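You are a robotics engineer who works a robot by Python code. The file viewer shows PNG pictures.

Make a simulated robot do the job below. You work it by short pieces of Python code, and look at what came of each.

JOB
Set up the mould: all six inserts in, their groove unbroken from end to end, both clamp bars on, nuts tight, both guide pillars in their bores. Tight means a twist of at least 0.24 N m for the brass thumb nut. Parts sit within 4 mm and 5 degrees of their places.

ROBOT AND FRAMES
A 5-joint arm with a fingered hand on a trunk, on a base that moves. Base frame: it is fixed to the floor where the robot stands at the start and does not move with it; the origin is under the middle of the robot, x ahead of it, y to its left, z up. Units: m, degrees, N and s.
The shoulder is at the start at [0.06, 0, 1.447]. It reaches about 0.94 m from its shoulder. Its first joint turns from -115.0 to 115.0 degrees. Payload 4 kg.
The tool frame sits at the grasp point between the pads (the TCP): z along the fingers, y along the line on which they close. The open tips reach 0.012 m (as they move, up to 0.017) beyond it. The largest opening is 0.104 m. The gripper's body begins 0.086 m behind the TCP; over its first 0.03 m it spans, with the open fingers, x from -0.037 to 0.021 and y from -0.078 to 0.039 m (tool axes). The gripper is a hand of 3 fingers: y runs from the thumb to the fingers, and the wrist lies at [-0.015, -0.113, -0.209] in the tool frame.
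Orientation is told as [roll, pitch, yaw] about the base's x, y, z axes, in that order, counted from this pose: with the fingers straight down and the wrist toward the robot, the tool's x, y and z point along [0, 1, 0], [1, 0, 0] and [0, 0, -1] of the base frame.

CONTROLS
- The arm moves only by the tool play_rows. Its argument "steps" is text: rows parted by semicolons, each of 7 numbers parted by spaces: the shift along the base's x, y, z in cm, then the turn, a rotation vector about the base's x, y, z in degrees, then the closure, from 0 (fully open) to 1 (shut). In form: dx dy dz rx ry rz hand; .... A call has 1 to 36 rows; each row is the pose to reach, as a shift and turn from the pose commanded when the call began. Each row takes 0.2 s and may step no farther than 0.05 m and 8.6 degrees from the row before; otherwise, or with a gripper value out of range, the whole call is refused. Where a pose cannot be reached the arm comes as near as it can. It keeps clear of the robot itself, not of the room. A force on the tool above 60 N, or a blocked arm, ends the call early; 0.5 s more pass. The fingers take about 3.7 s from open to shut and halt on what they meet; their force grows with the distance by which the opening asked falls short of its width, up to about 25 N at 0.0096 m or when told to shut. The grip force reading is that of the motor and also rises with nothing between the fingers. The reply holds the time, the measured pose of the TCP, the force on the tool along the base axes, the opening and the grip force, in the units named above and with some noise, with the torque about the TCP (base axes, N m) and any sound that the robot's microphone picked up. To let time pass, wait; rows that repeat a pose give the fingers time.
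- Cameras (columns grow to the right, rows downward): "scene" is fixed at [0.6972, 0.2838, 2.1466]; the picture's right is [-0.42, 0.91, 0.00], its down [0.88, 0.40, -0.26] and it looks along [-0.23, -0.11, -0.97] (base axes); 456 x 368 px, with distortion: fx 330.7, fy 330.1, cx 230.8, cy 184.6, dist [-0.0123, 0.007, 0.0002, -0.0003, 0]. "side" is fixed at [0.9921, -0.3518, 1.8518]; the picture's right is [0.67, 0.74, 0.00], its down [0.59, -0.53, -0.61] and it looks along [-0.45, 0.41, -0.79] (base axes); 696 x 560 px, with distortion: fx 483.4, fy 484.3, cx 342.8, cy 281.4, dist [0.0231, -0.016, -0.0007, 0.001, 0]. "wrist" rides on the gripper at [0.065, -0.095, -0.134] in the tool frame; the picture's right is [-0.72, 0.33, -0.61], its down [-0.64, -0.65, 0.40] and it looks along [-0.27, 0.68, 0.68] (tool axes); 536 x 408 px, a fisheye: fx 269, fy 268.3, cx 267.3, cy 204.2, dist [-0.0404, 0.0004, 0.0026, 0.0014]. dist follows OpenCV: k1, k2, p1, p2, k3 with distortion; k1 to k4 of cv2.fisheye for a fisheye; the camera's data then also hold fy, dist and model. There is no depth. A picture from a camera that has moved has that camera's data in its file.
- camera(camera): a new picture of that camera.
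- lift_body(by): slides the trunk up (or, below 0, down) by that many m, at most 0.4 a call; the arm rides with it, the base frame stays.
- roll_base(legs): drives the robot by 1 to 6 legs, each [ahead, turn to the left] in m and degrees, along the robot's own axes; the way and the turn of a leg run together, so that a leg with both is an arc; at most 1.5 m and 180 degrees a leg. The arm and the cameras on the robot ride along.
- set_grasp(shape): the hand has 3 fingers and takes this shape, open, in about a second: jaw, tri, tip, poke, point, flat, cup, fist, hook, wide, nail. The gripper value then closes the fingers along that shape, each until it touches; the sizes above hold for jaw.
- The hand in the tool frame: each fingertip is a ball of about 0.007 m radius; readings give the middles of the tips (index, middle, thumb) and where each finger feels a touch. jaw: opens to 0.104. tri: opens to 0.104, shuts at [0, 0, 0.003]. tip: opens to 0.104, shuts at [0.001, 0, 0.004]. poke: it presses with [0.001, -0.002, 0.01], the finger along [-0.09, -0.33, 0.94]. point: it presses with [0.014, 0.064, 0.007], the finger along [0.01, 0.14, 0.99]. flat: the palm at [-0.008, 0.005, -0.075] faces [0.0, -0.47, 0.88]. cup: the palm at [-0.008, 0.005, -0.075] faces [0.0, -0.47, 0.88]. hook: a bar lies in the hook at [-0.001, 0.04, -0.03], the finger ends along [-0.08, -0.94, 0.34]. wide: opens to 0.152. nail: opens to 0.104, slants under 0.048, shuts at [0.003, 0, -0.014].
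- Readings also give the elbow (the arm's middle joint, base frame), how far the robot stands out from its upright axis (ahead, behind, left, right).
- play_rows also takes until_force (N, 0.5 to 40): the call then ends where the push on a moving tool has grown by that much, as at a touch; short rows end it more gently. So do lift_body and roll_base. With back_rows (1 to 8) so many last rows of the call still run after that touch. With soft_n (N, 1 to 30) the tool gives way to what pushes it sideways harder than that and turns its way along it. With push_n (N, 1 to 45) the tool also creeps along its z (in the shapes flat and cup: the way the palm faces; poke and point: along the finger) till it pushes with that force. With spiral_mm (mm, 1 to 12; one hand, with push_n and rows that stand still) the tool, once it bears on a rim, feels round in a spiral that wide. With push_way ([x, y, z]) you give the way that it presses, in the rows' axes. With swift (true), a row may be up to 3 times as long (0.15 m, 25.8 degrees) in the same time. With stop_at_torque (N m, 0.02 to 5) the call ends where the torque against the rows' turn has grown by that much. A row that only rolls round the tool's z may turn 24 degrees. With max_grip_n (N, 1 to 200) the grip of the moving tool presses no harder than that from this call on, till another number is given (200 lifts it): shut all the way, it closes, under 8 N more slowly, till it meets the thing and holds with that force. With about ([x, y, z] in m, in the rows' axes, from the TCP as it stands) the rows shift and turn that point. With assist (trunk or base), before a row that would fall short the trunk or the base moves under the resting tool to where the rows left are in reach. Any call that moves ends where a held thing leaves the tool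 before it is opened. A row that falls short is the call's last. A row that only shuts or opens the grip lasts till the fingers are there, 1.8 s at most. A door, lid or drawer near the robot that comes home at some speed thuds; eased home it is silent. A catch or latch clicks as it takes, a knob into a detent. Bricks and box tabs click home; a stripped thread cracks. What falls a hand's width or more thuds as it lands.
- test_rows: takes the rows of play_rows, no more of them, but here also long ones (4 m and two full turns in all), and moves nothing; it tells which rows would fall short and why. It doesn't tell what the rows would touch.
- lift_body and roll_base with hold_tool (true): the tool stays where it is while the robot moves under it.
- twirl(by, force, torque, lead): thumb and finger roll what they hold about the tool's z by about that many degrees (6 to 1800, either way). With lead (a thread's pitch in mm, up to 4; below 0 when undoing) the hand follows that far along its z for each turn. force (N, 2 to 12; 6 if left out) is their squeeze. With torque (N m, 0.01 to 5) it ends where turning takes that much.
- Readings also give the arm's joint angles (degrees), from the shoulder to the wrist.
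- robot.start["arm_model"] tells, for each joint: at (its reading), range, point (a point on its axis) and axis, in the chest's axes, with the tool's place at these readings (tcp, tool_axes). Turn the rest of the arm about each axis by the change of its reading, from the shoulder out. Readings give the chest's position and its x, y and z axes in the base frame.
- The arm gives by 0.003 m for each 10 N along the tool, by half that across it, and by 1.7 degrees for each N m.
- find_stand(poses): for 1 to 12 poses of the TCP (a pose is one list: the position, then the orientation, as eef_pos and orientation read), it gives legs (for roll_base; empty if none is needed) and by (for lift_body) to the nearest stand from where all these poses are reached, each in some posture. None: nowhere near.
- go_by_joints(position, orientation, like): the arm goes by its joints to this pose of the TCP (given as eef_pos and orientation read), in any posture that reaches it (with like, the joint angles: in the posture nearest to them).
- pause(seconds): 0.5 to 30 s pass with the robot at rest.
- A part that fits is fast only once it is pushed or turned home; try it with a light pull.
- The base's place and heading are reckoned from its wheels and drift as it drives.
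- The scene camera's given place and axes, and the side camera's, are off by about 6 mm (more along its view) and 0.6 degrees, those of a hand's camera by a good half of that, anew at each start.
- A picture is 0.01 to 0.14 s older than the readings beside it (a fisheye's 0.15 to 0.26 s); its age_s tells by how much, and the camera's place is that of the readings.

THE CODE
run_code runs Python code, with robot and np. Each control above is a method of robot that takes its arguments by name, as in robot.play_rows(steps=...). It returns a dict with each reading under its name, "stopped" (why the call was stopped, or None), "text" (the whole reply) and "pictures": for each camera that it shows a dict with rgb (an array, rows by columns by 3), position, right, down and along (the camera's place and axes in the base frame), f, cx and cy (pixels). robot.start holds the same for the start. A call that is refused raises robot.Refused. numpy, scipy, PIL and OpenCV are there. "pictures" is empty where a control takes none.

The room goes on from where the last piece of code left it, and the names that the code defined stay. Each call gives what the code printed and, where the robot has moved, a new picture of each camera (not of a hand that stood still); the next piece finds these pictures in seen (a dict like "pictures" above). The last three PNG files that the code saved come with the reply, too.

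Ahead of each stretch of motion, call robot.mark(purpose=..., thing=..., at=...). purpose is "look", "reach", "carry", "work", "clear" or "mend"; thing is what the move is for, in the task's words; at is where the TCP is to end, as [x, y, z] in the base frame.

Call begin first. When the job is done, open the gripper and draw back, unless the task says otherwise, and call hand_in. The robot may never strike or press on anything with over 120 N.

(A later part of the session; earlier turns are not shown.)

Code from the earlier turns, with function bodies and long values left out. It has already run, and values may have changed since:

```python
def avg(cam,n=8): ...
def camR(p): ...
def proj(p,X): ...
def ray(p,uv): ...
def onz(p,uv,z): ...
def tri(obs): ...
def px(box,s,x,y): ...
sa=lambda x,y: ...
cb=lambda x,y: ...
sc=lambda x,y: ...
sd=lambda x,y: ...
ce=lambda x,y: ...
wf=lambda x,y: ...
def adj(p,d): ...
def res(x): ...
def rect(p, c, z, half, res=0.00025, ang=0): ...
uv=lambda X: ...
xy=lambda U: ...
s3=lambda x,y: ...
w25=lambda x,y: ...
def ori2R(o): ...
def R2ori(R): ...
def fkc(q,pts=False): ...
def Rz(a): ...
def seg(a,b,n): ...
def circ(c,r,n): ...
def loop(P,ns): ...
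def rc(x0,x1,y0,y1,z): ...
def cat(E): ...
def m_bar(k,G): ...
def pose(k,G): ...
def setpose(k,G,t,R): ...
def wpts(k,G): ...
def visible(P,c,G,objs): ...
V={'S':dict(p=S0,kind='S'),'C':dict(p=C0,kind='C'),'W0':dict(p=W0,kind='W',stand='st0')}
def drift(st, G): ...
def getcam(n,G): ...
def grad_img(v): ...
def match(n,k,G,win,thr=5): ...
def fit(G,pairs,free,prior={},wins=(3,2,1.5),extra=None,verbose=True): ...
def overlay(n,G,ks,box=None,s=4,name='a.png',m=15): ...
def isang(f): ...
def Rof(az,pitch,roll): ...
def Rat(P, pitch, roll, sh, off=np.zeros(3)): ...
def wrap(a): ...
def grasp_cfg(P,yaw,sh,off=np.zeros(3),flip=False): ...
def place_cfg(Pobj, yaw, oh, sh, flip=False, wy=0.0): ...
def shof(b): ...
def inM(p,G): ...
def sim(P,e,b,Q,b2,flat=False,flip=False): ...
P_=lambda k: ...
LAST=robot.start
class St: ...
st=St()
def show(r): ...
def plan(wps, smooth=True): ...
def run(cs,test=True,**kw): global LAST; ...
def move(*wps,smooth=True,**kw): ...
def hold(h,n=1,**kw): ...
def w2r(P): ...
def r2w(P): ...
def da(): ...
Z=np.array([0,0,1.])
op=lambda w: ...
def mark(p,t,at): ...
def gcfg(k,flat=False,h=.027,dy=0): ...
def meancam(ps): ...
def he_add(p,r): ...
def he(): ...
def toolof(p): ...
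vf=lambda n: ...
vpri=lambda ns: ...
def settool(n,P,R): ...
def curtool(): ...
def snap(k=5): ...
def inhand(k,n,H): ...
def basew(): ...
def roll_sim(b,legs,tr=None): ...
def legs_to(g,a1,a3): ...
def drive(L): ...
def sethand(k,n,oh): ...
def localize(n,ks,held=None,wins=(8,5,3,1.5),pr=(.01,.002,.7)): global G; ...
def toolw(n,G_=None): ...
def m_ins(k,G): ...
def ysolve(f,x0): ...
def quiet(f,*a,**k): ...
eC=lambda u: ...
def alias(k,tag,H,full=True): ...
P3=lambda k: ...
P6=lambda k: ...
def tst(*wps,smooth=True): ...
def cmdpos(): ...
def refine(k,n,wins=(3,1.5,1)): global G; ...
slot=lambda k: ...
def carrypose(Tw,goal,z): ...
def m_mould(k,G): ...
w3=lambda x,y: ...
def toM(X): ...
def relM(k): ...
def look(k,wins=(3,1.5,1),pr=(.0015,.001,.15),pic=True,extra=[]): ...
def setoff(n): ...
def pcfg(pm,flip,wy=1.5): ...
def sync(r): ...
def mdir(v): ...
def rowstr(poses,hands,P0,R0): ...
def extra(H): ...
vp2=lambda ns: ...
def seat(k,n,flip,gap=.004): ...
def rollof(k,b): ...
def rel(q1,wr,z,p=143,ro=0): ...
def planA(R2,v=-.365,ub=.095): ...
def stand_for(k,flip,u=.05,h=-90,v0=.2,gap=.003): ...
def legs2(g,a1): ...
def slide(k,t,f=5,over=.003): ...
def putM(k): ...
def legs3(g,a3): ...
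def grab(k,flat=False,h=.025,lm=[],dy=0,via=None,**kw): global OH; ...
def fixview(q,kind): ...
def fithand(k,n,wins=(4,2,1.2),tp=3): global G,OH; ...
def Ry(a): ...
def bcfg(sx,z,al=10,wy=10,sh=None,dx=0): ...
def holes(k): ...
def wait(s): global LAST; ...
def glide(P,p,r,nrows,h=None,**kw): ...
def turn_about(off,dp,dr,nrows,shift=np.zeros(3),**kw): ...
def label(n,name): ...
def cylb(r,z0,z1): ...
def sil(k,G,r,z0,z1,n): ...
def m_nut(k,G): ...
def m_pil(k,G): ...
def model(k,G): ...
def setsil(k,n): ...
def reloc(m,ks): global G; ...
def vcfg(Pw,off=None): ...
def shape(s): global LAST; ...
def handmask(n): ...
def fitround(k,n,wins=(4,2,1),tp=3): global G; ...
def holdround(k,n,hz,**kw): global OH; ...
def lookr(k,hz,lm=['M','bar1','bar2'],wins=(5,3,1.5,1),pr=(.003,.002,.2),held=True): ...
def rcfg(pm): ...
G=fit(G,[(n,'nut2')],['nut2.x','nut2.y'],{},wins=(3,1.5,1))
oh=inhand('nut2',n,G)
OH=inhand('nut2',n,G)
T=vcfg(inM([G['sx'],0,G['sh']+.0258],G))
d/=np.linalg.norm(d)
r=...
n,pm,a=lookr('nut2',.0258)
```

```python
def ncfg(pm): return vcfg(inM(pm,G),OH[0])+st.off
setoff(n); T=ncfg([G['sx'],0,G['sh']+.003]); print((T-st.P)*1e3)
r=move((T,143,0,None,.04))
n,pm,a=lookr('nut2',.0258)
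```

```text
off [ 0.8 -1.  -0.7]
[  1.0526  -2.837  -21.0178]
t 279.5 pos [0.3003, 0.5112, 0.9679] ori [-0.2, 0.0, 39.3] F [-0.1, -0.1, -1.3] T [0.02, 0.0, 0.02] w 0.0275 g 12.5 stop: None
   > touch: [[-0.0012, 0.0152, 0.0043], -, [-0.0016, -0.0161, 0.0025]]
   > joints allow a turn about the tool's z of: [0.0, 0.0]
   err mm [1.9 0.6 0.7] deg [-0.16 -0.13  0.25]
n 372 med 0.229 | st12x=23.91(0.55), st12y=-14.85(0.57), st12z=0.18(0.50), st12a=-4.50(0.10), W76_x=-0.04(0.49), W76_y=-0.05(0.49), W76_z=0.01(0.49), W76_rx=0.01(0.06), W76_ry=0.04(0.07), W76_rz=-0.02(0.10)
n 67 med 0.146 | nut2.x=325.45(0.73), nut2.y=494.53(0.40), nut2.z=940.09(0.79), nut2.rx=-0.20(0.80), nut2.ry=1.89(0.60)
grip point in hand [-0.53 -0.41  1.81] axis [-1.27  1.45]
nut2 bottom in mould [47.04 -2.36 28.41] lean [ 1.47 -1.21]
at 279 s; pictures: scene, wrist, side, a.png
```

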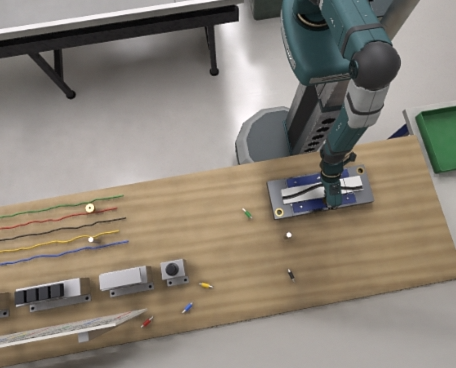

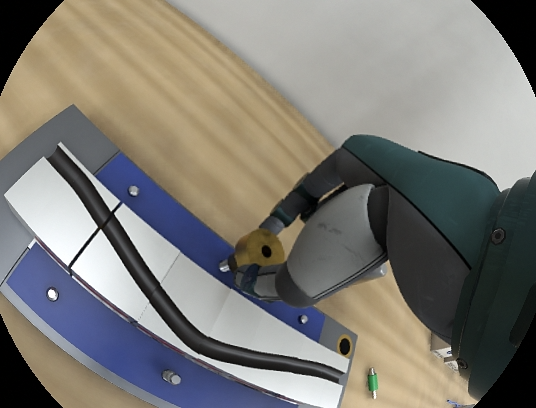

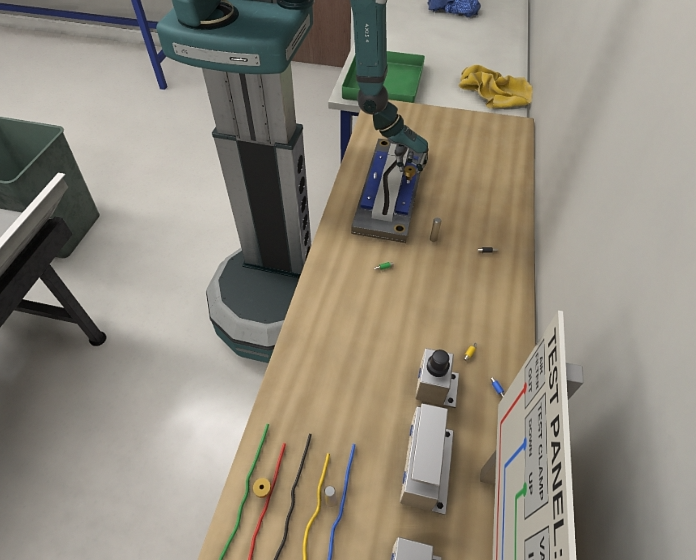

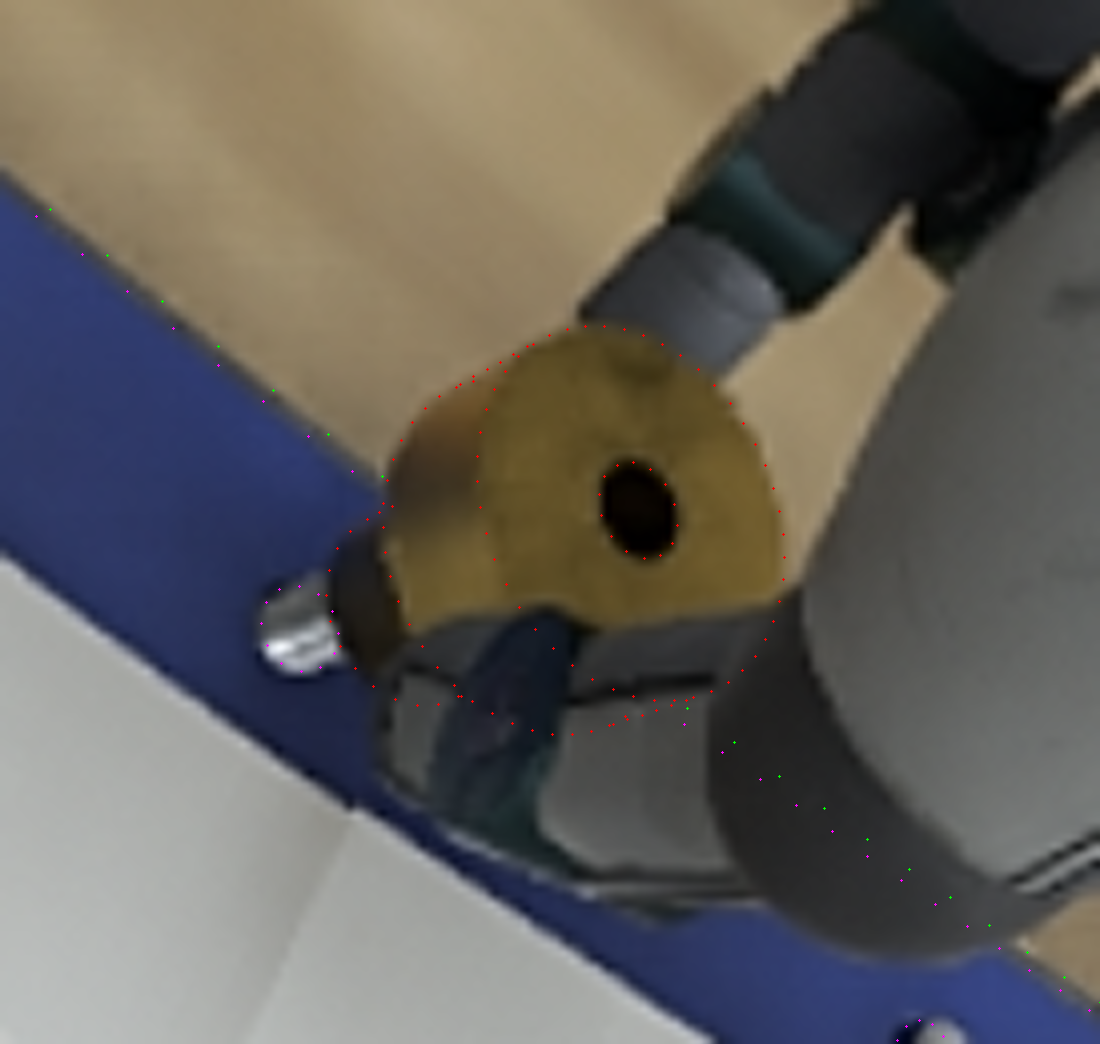

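```python
n,pm,a=lookr('nut2',.0258); print(V[n]['p'].get('age_s'))
r=robot.camera(camera='wrist'); print(r['text'][:600])
```

```text
n 376 med 0.243 | st12x=23.83(0.55), st12y=-14.91(0.57), st12z=0.17(0.51), st12a=-4.52(0.10), W77_x=-0.00(0.49), W77_y=-0.00(0.49), W77_z=0.01(0.49), W77_rx=0.01(0.06), W77_ry=0.03(0.07), W77_rz=-0.01(0.10)
n 69 med 0.215 | nut2.x=325.47(0.72), nut2.y=494.54(0.39), nut2.z=940.09(0.77), nut2.rx=-0.20(0.80), nut2.ry=1.80(0.60)
grip point in hand [-0.52 -0.41  1.8 ] axis [-1.21  1.39]
nut2 bottom in mould [47.07 -2.37 28.41] lean [ 1.4  -1.15]
0.184
taken
at 279 s; pictures: a.png
```

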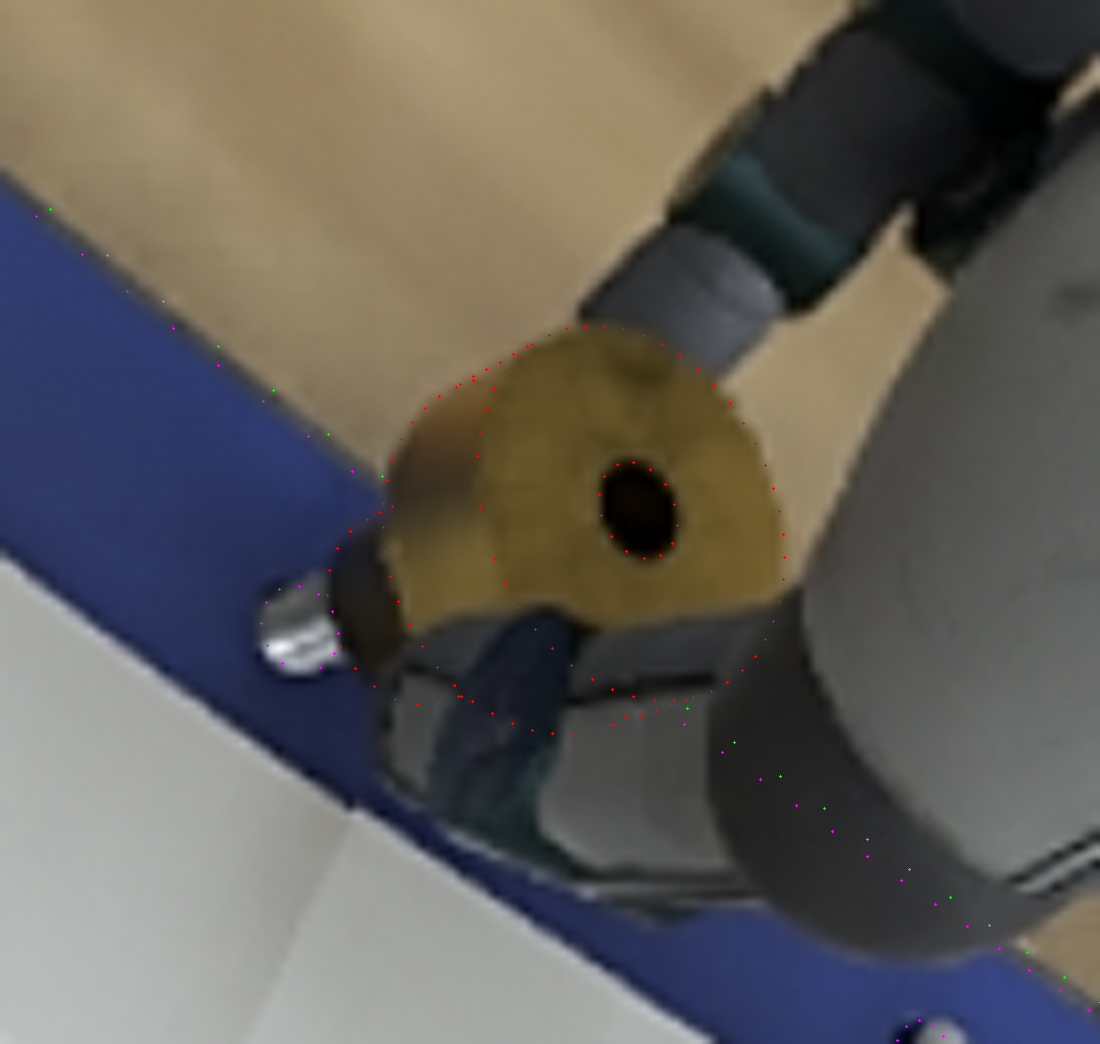

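```python
setoff(n); T=ncfg([G['sx'],0,G['sh']+.0012]); print((T-st.P)*1e3)
r=move((T,143,0,None,.02),smooth=False)
n,pm,a=lookr('nut2',.0258)
```

```text
off [-0.9 -0.3 -0.3]
[-0.8234  2.3521 -0.7911]
t 280.1 pos [0.2985, 0.5145, 0.9679] ori [-0.1, -0.1, 39.4] F [-0.2, 1.5, -1.8] T [-0.01, -0.01, 0.03] w 0.0275 g 12.1 stop: None
   > touch: [[-0.0012, 0.0155, 0.004], -, [-0.0009, -0.0159, 0.003]]
   > joints allow a turn about the tool's z of: [0.0, 0.0]
   err mm [0.9 1.5 1.5] deg [-0.01 -0.14  0.09]
n 364 med 0.168 | st12x=24.42(0.55), st12y=-15.72(0.57), st12z=-0.08(0.50), st12a=-4.60(0.10), W78_x=0.02(0.49), W78_y=-0.02(0.49), W78_z=-0.00(0.49), W78_rx=-0.00(0.06), W78_ry=0.10(0.07), W78_rz=-0.03(0.10)
n 67 med 0.186 | nut2.x=325.00(0.73), nut2.y=496.73(0.38), nut2.z=939.19(0.77), nut2.rx=0.21(0.77), nut2.ry=1.79(0.64)
grip point in hand [-0.56 -0.33  1.9 ] axis [-1.41  1.08]
nut2 bottom in mould [47.95 -0.31 27.5 ] lean [ 1.11 -1.42]
at 280 s; pictures: scene, wrist, side, a.png
```

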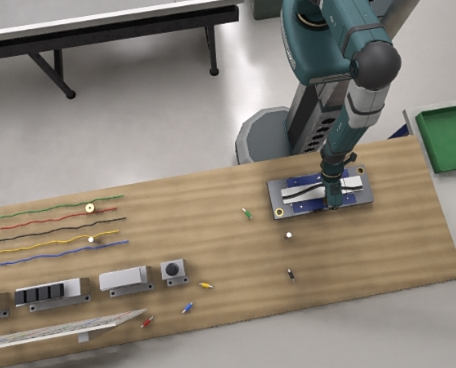

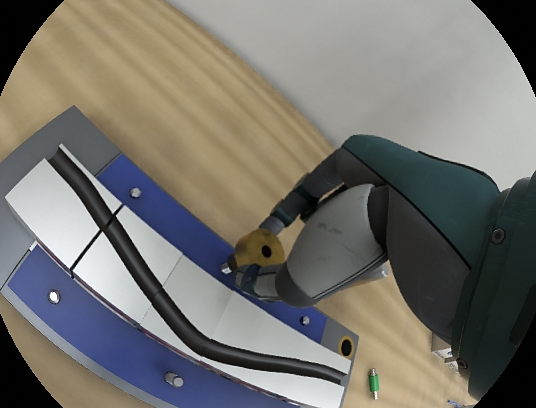

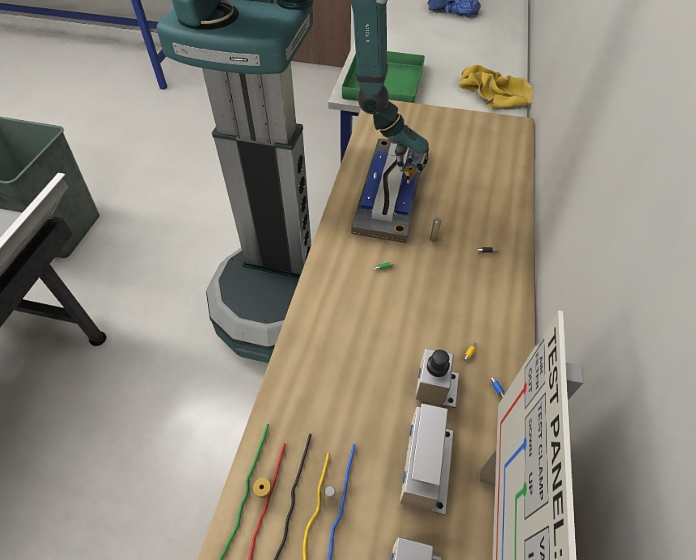

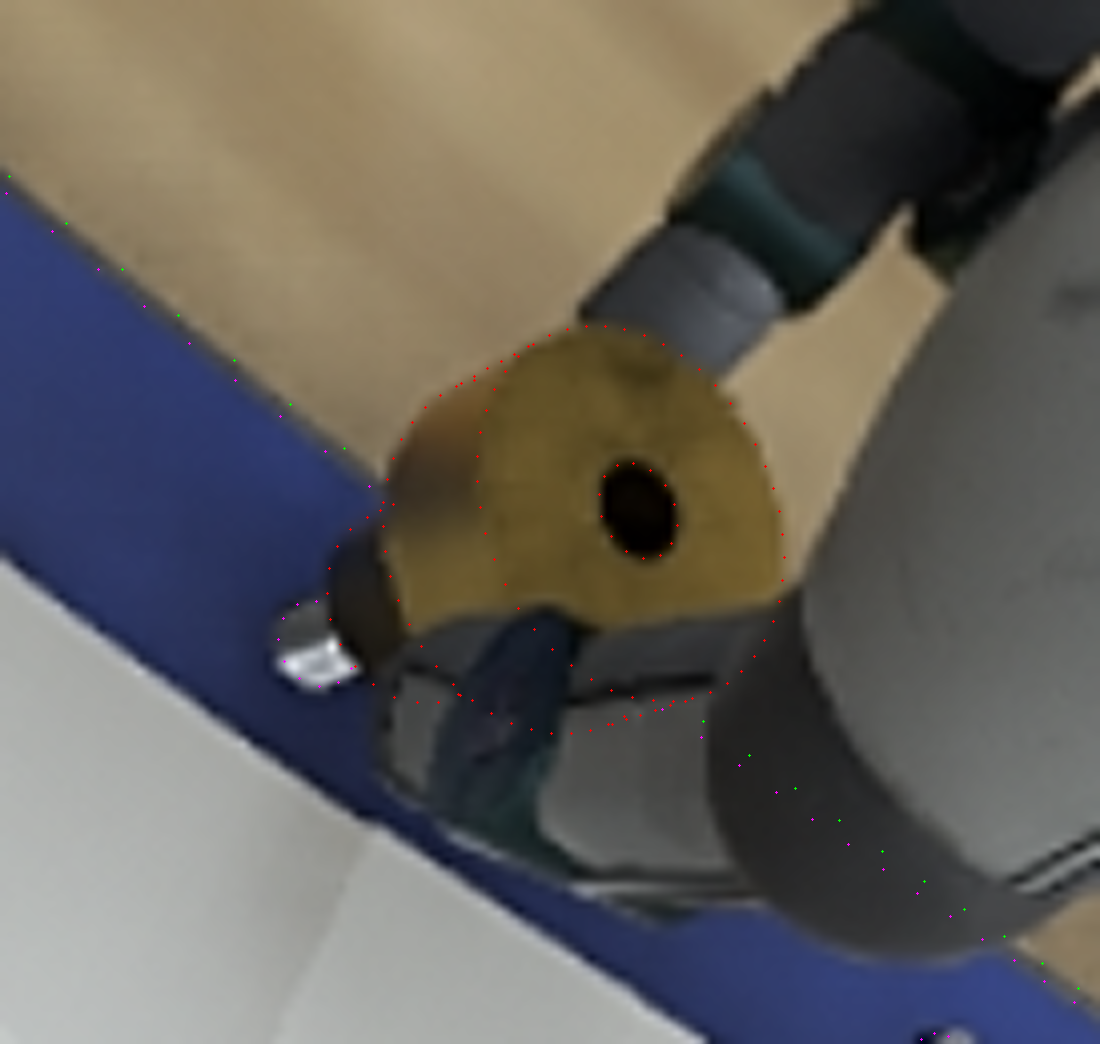

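```python
P0=st.P.copy()
r=move((st.P-.016*Z+mdir([-.0002,.0004,0]),143,0,None,.007),smooth=False,until_force=2.5); print((st.P-P0)*1e3)
n,pm,a=lookr('nut2',.0258)
```

```text
t 282.6 pos [0.296, 0.5127, 0.9548] ori [-0.1, -0.1, 39.4] F [-0.7, -0.6, -1.0] T [0.0, 0.0, 0.02] w 0.0271 g 12.4 stop: stopped in row 10: the force on the tool changed by as much as was asked; the commanded pose now lies on the row's line, as far along as the tool got
   > touch: [[0.0, 0.0148, 0.0041], -, [-0.0001, -0.0154, 0.0023]]
   > joints allow a turn about the tool's z of: [0.0, 0.0]
   > stopped in row 10: the force on the tool changed by as much as was asked; the commanded pose now lies on the row's line, as far along as the tool got
[  0.1975  -0.1934 -10.3255]
n 334 med 0.181 | st12x=24.92(0.54), st12y=-14.76(0.56), st12z=0.22(0.50), st12a=-4.61(0.10), W79_x=0.01(0.49), W79_y=0.03(0.49), W79_z=0.01(0.49), W79_rx=0.07(0.06), W79_ry=0.12(0.06), W79_rz=-0.00(0.10)
n 67 med 0.238 | nut2.x=324.18(1.06), nut2.y=496.80(0.45), nut2.z=928.15(0.96), nut2.rx=-0.15(0.89), nut2.ry=0.46(0.76)
grip point in hand [-0.2  -0.85  1.5 ] axis [-0.17  0.47]
nut2 bottom in mould [47.32  0.22 16.47] lean [ 0.43 -0.22]
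at 283 s; pictures: scene, wrist, side, a.png
```

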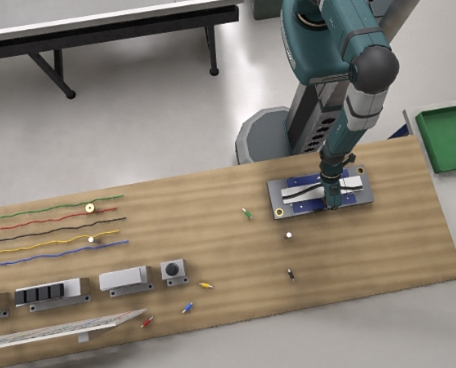

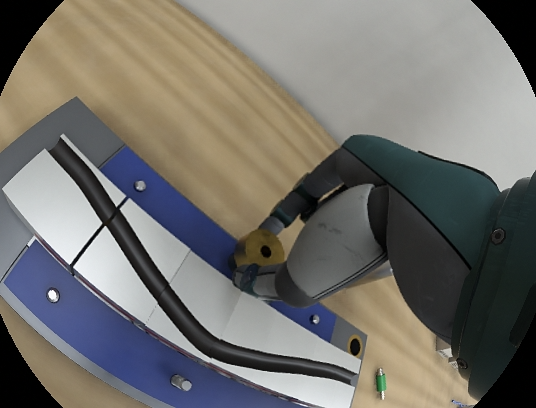

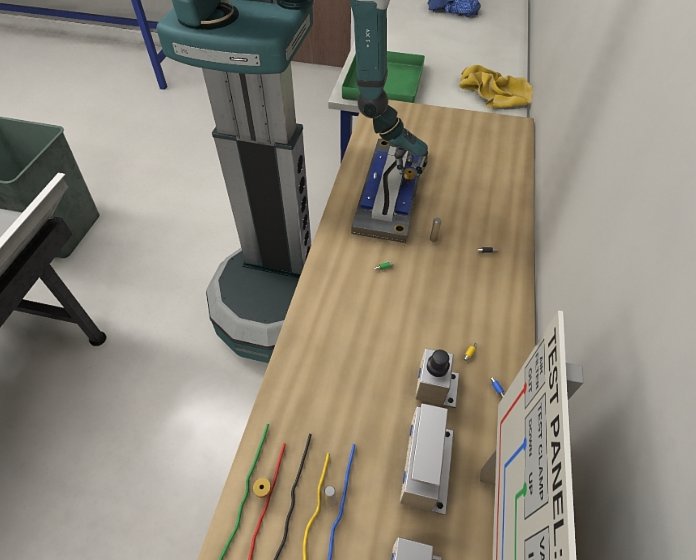

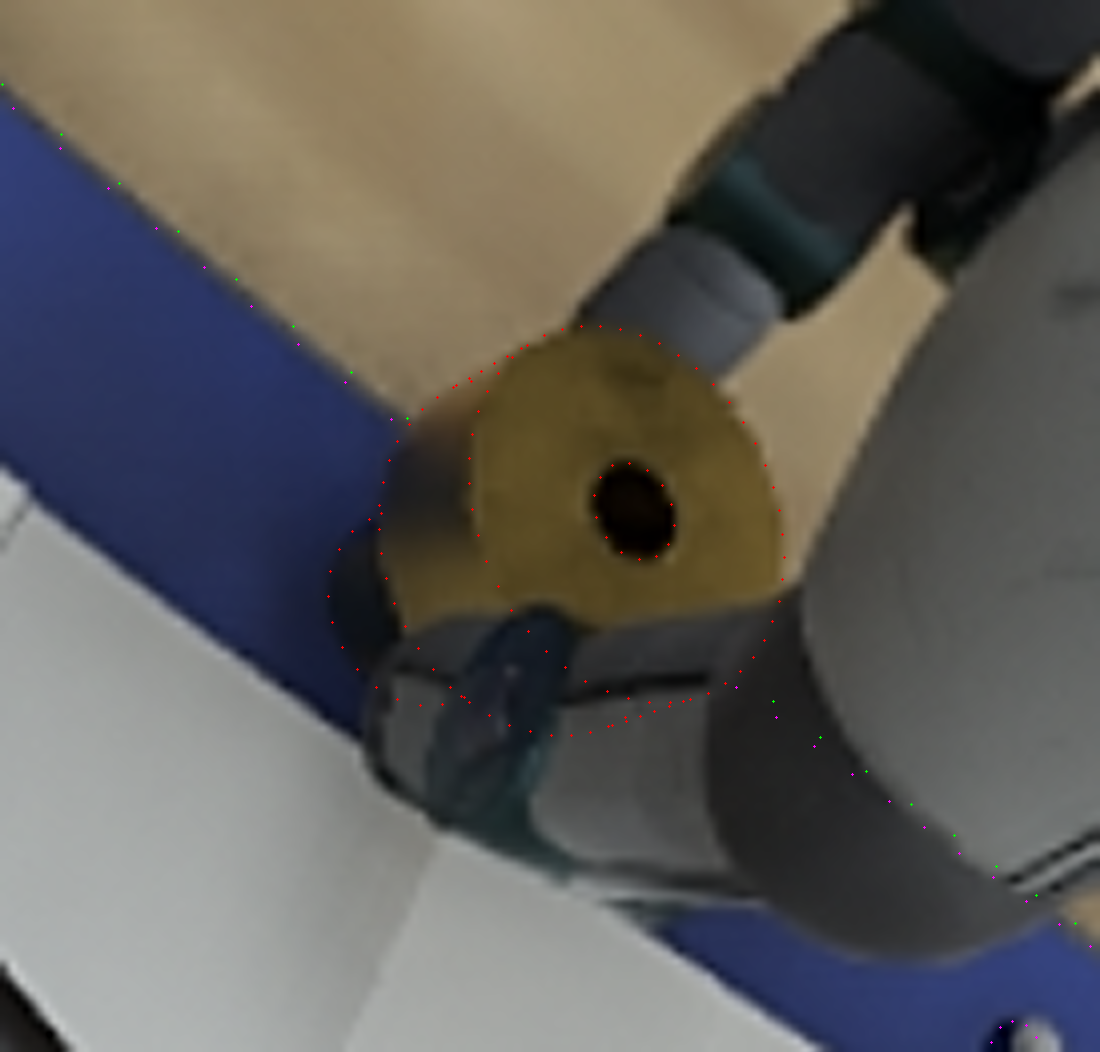

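```python
P0=st.P.copy()
r=move((st.P-.004*Z,143,0,None,.004),smooth=False,until_force=3); print((st.P-P0)*1e3)
n,pm,a=lookr('nut2',.0258)
```

```text
t 283.8 pos [0.2964, 0.5124, 0.9546] ori [-0.1, -0.1, 39.4] F [-2.5, 2.6, -1.2] T [0.06, -0.01, 0.04] w 0.0271 g 12.1 stop: stopped in row 4: the force on the tool changed by as much as was asked; the commanded pose now lies on the row's line, as far along as the tool got
   > touch: [[0.0, 0.0156, 0.0037], -, [0.0001, -0.016, 0.003]]
   > joints allow a turn about the tool's z of: [0.0, 0.0]
   > stopped in row 4: the force on the tool changed by as much as was asked; the commanded pose now lies on the row's line, as far along as the tool got
[ 0.1677  0.3828 -0.1358]
n 339 med 0.23 | st12x=24.94(0.54), st12y=-15.14(0.56), st12z=0.32(0.50), st12a=-4.63(0.10), W80_x=0.00(0.49), W80_y=-0.01(0.49), W80_z=0.02(0.49), W80_rx=0.06(0.06), W80_ry=0.09(0.07), W80_rz=-0.01(0.10)
n 65 med 0.144 | nut2.x=324.25(1.01), nut2.y=496.67(0.42), nut2.z=928.35(0.89), nut2.rx=-0.24(0.85), nut2.ry=0.03(0.71)
grip point in hand [ 0.4  -1.04  1.3 ] axis [0.15 0.23]
nut2 bottom in mould [47.3   0.08 16.67] lean [0.19 0.15]
at 284 s; pictures: scene, wrist, side, a.png
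```

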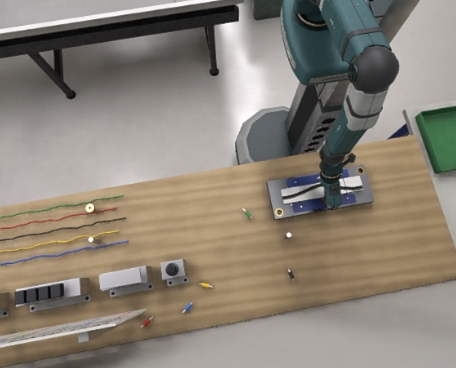

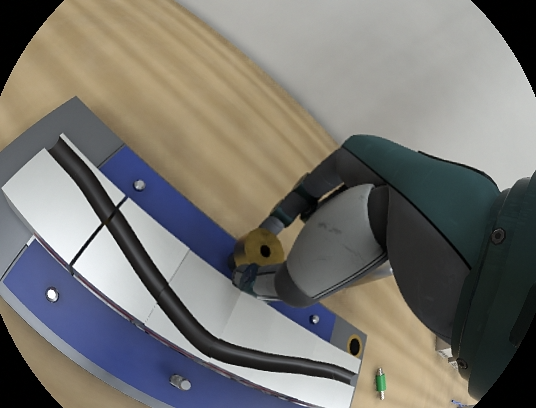

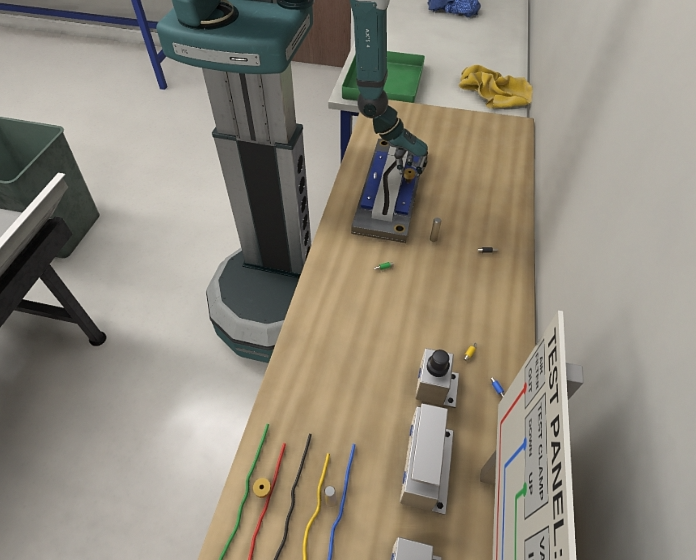

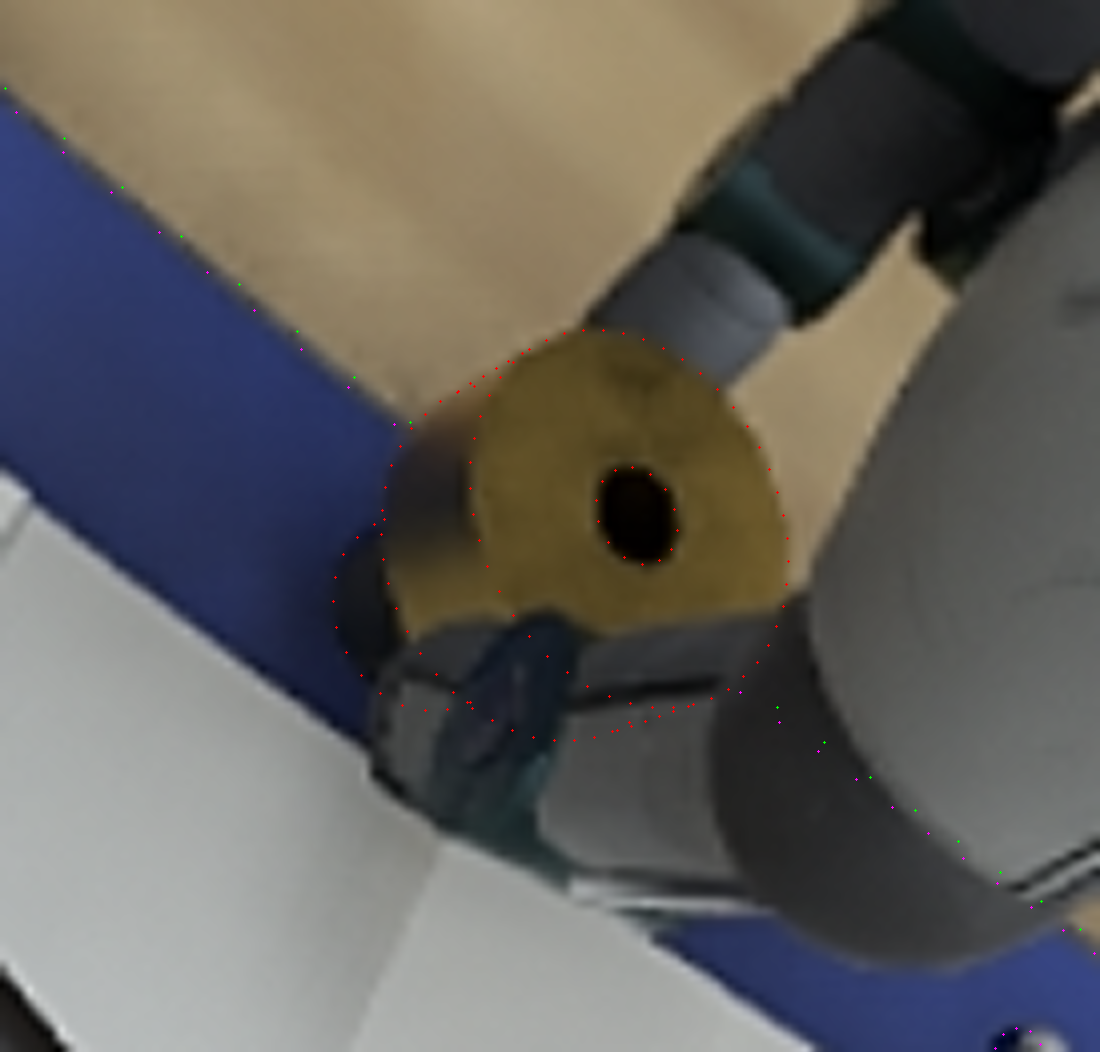

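```python
mark('work','thumb nut',st.P-.005*Z); P0=st.P.copy()
r=robot.twirl(by=360,force=8,torque=.12,lead=1.0); print(r['text']); LAST=r
st.hand=op(r['gripper_width']); sync(r); print((st.P-P0)*1e3,st.pitch,st.roll)
n,pm,a=lookr('nut2',.0258,held=False); oh=inhand('nut2',n,G); print((oh[0]+oh[1]@[0,0,.0258])*1e3)
```

```text
time: 302.4
eef_pos: [0.2983, 0.5112, 0.9544]
orientation: [-0.1, -0.1, 39.4]
force: [-0.5, -0.6, -1.0]
ft_torque: [-0.02, -0.02, 0.0]
gripper_width: 0.0335
grasp_force: 0.1
shape: tip
fingertips: [[0.0068, 0.0224, 0.0034], [-0.0091, -0.0034, -0.0513], [-0.0054, -0.0238, 0.0027]]
joint angles: [-90.5, 69.5, 0.0, 106.0, 0.0, -32.5, -0.2]
elbow: [0.1709, 0.3887, 1.5138]
trunk travel left (down, up): [-0.944, 0.046]
robot x, y, heading: [-0.123, 0.2267, -51.4]
stands out: [0.286, 0.286, 0.558, 0.326]
chest position: [-0.1246, 0.2254, 1.4318]
chest axes: [[0.6255, -0.7802, 0.0], [0.7802, 0.6255, -0.0003], [0.0002, 0.0002, 1.0]]
fingers rolled: 357.0
strokes: 9
[ 0.3394 -0.539  -1.3703] 142.94997080403385 -0.24229198962711357
n 334 med 0.227 | st12x=24.07(0.54), st12y=-14.98(0.56), st12z=0.30(0.50), st12a=-4.71(0.10), W81_x=-0.02(0.49), W81_y=0.00(0.49), W81_z=0.02(0.49), W81_rx=0.04(0.06), W81_ry=0.09(0.06), W81_rz=-0.03(0.10)
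n 83 med 0.15 | nut2.x=324.11(0.81), nut2.y=496.80(0.39), nut2.z=926.59(0.73), nut2.rx=-0.22(0.75), nut2.ry=0.10(0.61)
nut2 bottom in mould [47.26  0.26 14.91] lean [0.22 0.09]
[ 1.3906 -0.7165  2.2421]
at 302 s; pictures: scene, wrist, side, a.png
```

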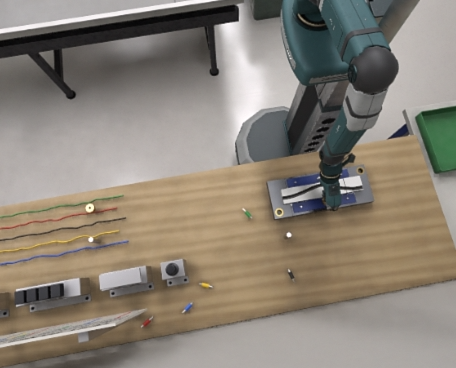

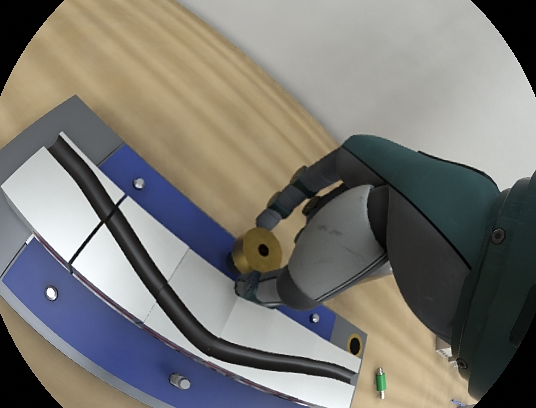

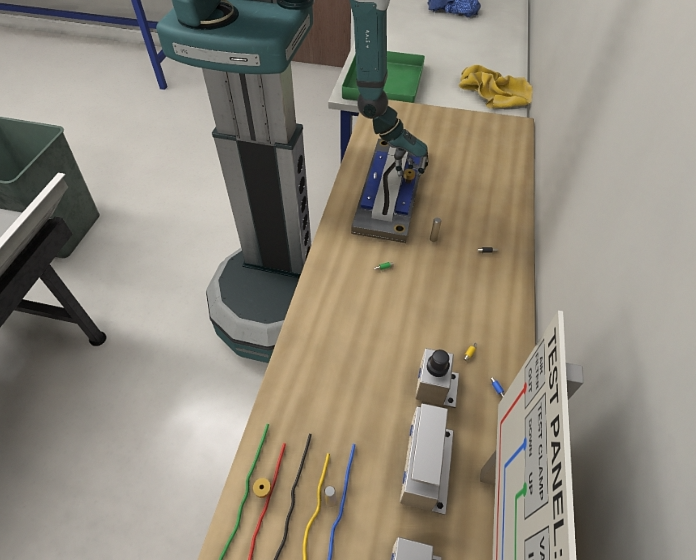

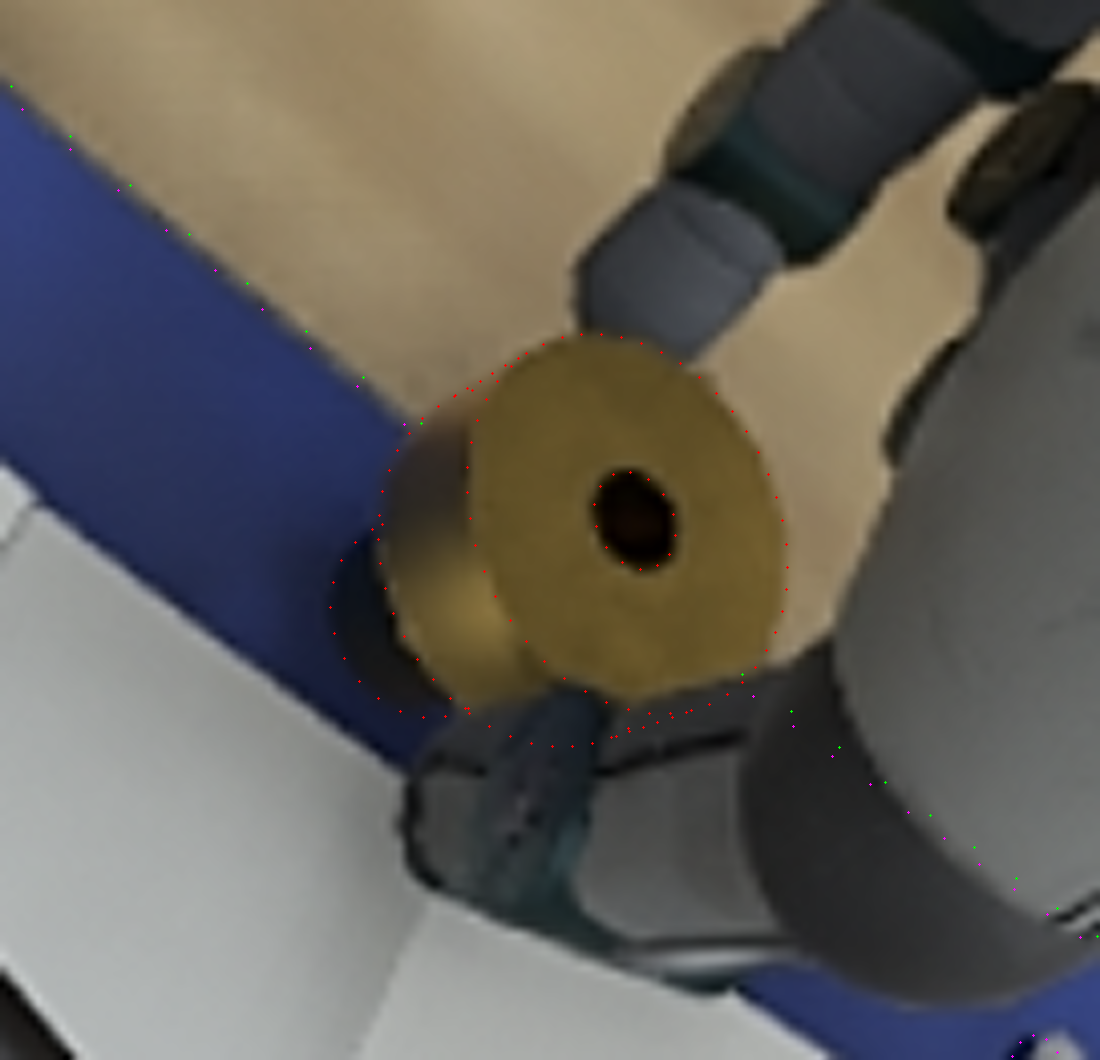

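```python
def tw(k,**kw):
    global LAST
    P0=st.P.copy(); r=robot.twirl(**kw); show(r); LAST=r; st.hand=op(r['gripper_width']); sync(r); print((st.P-P0)*1e3,st.pitch,st.roll,r['fingertips'])
    n,pm,a=lookr(k,.0258,held=False); oh=inhand(k,n,G); print('knob in tool',(oh[0]+oh[1]@[0,0,.0258])*1e3); return r,n
r,n=tw('nut2',by=1180,force=10,torque=.12,lead=1.1)
```

```text
t 342.6 pos [0.2983, 0.5125, 0.9526] ori [-0.1, -0.1, 39.4] F [-0.8, -0.2, -0.4] T [0.02, 0.01, 0.01] w 0.0349 g 0.0 stop: the twist at the wrist rose to the torque asked for
   > mean force: [-0.74, -0.74, 0.19]
   > fingers rolled: 745.0
   > strokes: 19
   > stopped: the twist at the wrist rose to the torque asked for
[-0.3573  0.395  -1.635 ] 142.99994470305865 -0.19568209340158377 [[0.0001, 0.0247, 0.0039], [-0.0091, -0.0034, -0.0513], [-0.0009, -0.0253, 0.0033]]
n 340 med 0.226 | st12x=24.17(0.54), st12y=-15.85(0.56), st12z=-0.33(0.50), st12a=-4.71(0.10), W82_x=0.00(0.49), W82_y=-0.02(0.49), W82_z=-0.02(0.49), W82_rx=0.04(0.06), W82_ry=0.14(0.07), W82_rz=-0.00(0.10)
n 79 med 0.133 | nut2.x=324.10(0.74), nut2.y=496.66(0.36), nut2.z=923.46(0.69), nut2.rx=-0.16(0.74), nut2.ry=-0.04(0.63)
nut2 bottom in mould [47.17  0.15 11.78] lean [0.08 0.14]
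knob in tool [ 1.2487 -0.8032  2.898 ]
at 343 s; pictures: scene, wrist, side, a.png
```

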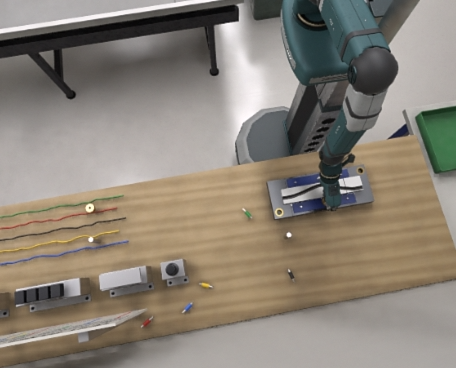

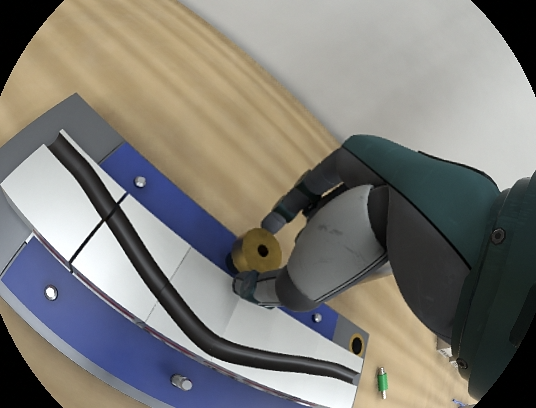

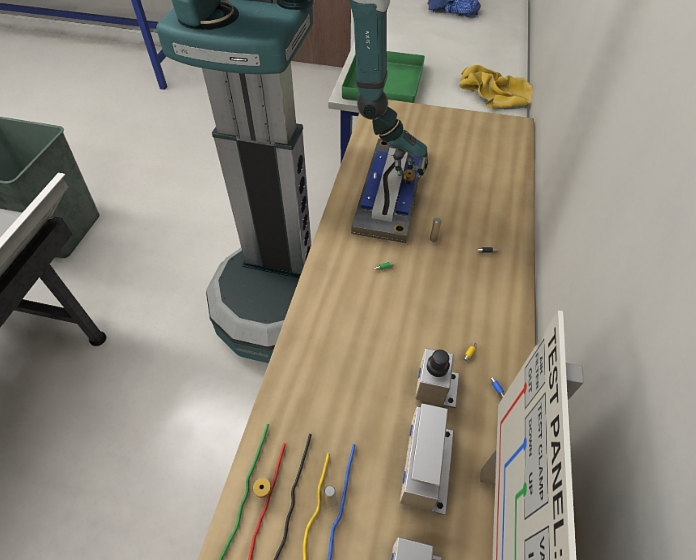

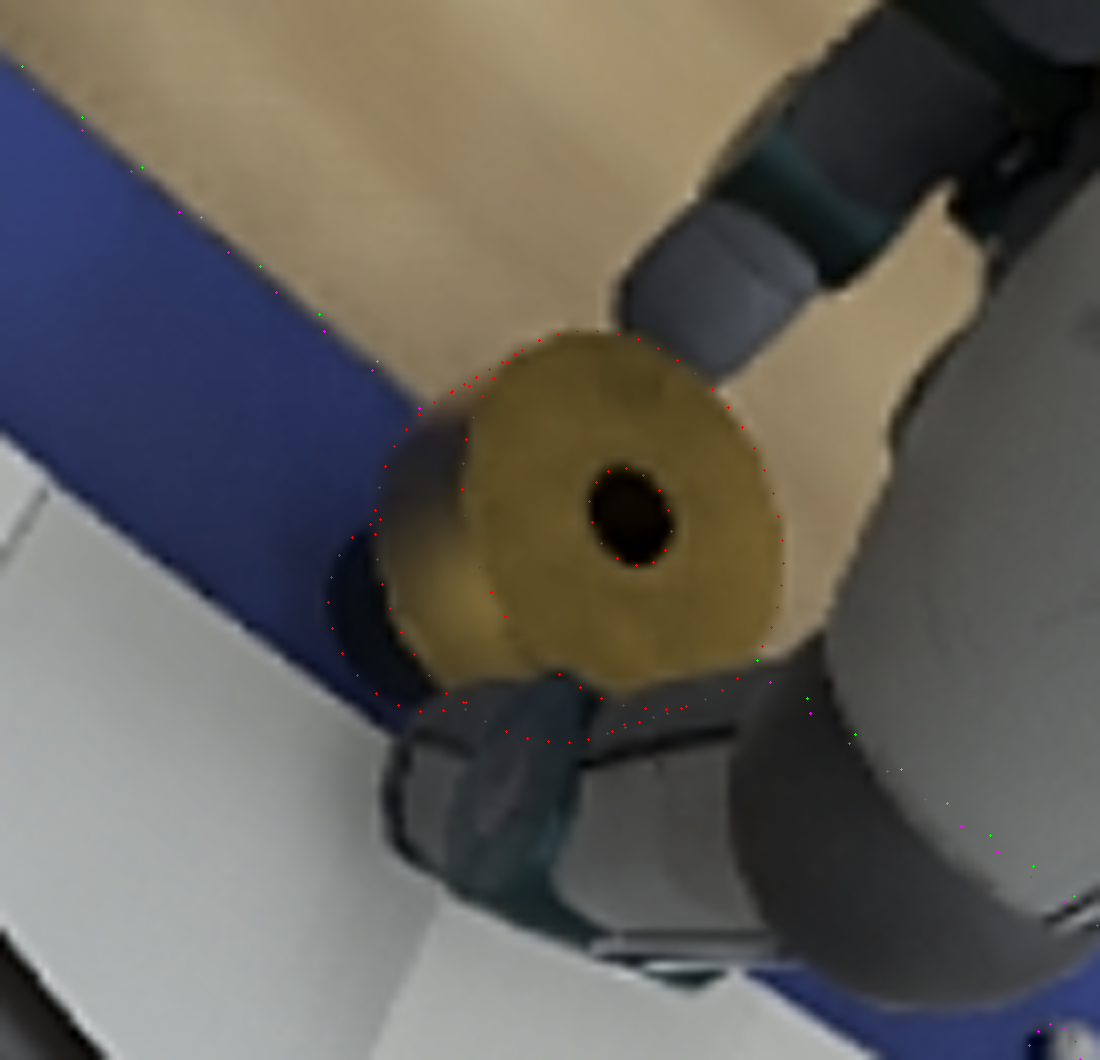

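```python
hold(st.hand,1,max_grip_n=200)
r,n=tw('nut2',by=120,force=12,torque=.32,lead=1.5); print(r['text'])
```

```text
t 343.0 pos [0.2983, 0.5125, 0.9525] ori [-0.1, -0.1, 39.4] F [0.1, -0.3, -0.5] T [-0.01, 0.0, 0.0] w 0.0355 g 0.0 stop: None
   > mean force: [0.07, 0.49, -0.44]
   > joints allow a turn about the tool's z of: [0.0, 0.0]
   err mm [ 0.3 -0.5 -0.5] deg [ 0.08 -0.07 -0.06]
t 355.2 pos [0.2981, 0.5135, 0.947] ori [-0.2, 0.4, 39.4] F [-0.3, 1.0, 4.5] T [-0.07, 0.08, -0.01] w 0.0273 g 12.2 stop: the wrist has no room to roll
   > mean force: [-0.75, -1.11, 4.24]
   > touch: [[0.0003, 0.0147, 0.0053], -, [0.0016, -0.0196, 0.0059]]
   > fingers rolled: 46.0
   > strokes: 2
   > stopped: the wrist has no room to roll
[-0.2511  0.2079 -5.2422] 143.3998653013171 -0.13875216514576375 [[-0.0002, 0.019, 0.0035], [-0.0085, -0.0027, -0.0595], [-0.0001, -0.0214, 0.0032]]
n 356 med 0.263 | st12x=23.57(0.54), st12y=-15.20(0.56), st12z=0.26(0.50), st12a=-4.70(0.10), W83_x=-0.02(0.49), W83_y=0.02(0.49), W83_z=0.02(0.49), W83_rx=0.11(0.06), W83_ry=0.11(0.06), W83_rz=0.00(0.10)
n 61 med 0.23 | nut2.x=323.86(1.06), nut2.y=496.44(0.47), nut2.z=923.31(1.02), nut2.rx=-0.84(0.94), nut2.ry=0.12(0.68)
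nut2 bottom in mould [46.85  0.11 11.63] lean [0.68 0.51]
knob in tool [-0.272  -1.1101 -1.6868]
time: 355.2
eef_pos: [0.2981, 0.5135, 0.947]
orientation: [-0.2, 0.4, 39.4]
force: [-0.3, 1.0, 4.5]
mean force: [-0.75, -1.11, 4.24]
ft_torque: [-0.07, 0.08, -0.01]
gripper_width: 0.0273
grasp_force: 12.2
shape: tip
fingertips: [[-0.0002, 0.019, 0.0035], [-0.0085, -0.0027, -0.0595], [-0.0001, -0.0214, 0.0032]]
touch: [[0.0003, 0.0147, 0.0053], -, [0.0016, -0.0196, 0.0059]]
joint angles: [-90.6, 70.7, 0.0, 104.9, 0.0, -32.2, -0.1]
elbow: [0.1707, 0.3888, 1.5108]
trunk travel left (down, up): [-0.944, 0.046]
robot x, y, heading: [-0.123, 0.2267, -51.4]
stands out: [0.286, 0.286, 0.555, 0.326]
chest position: [-0.1252, 0.2251, 1.4319]
chest axes: [[0.6255, -0.7803, 0.0001], [0.7803, 0.6255, 0.0003], [-0.0003, -0.0001, 1.0]]
fingers rolled: 46.0
strokes: 2
stopped: the wrist has no room to roll
at 355 s; pictures: scene, wrist, side, a.png
```

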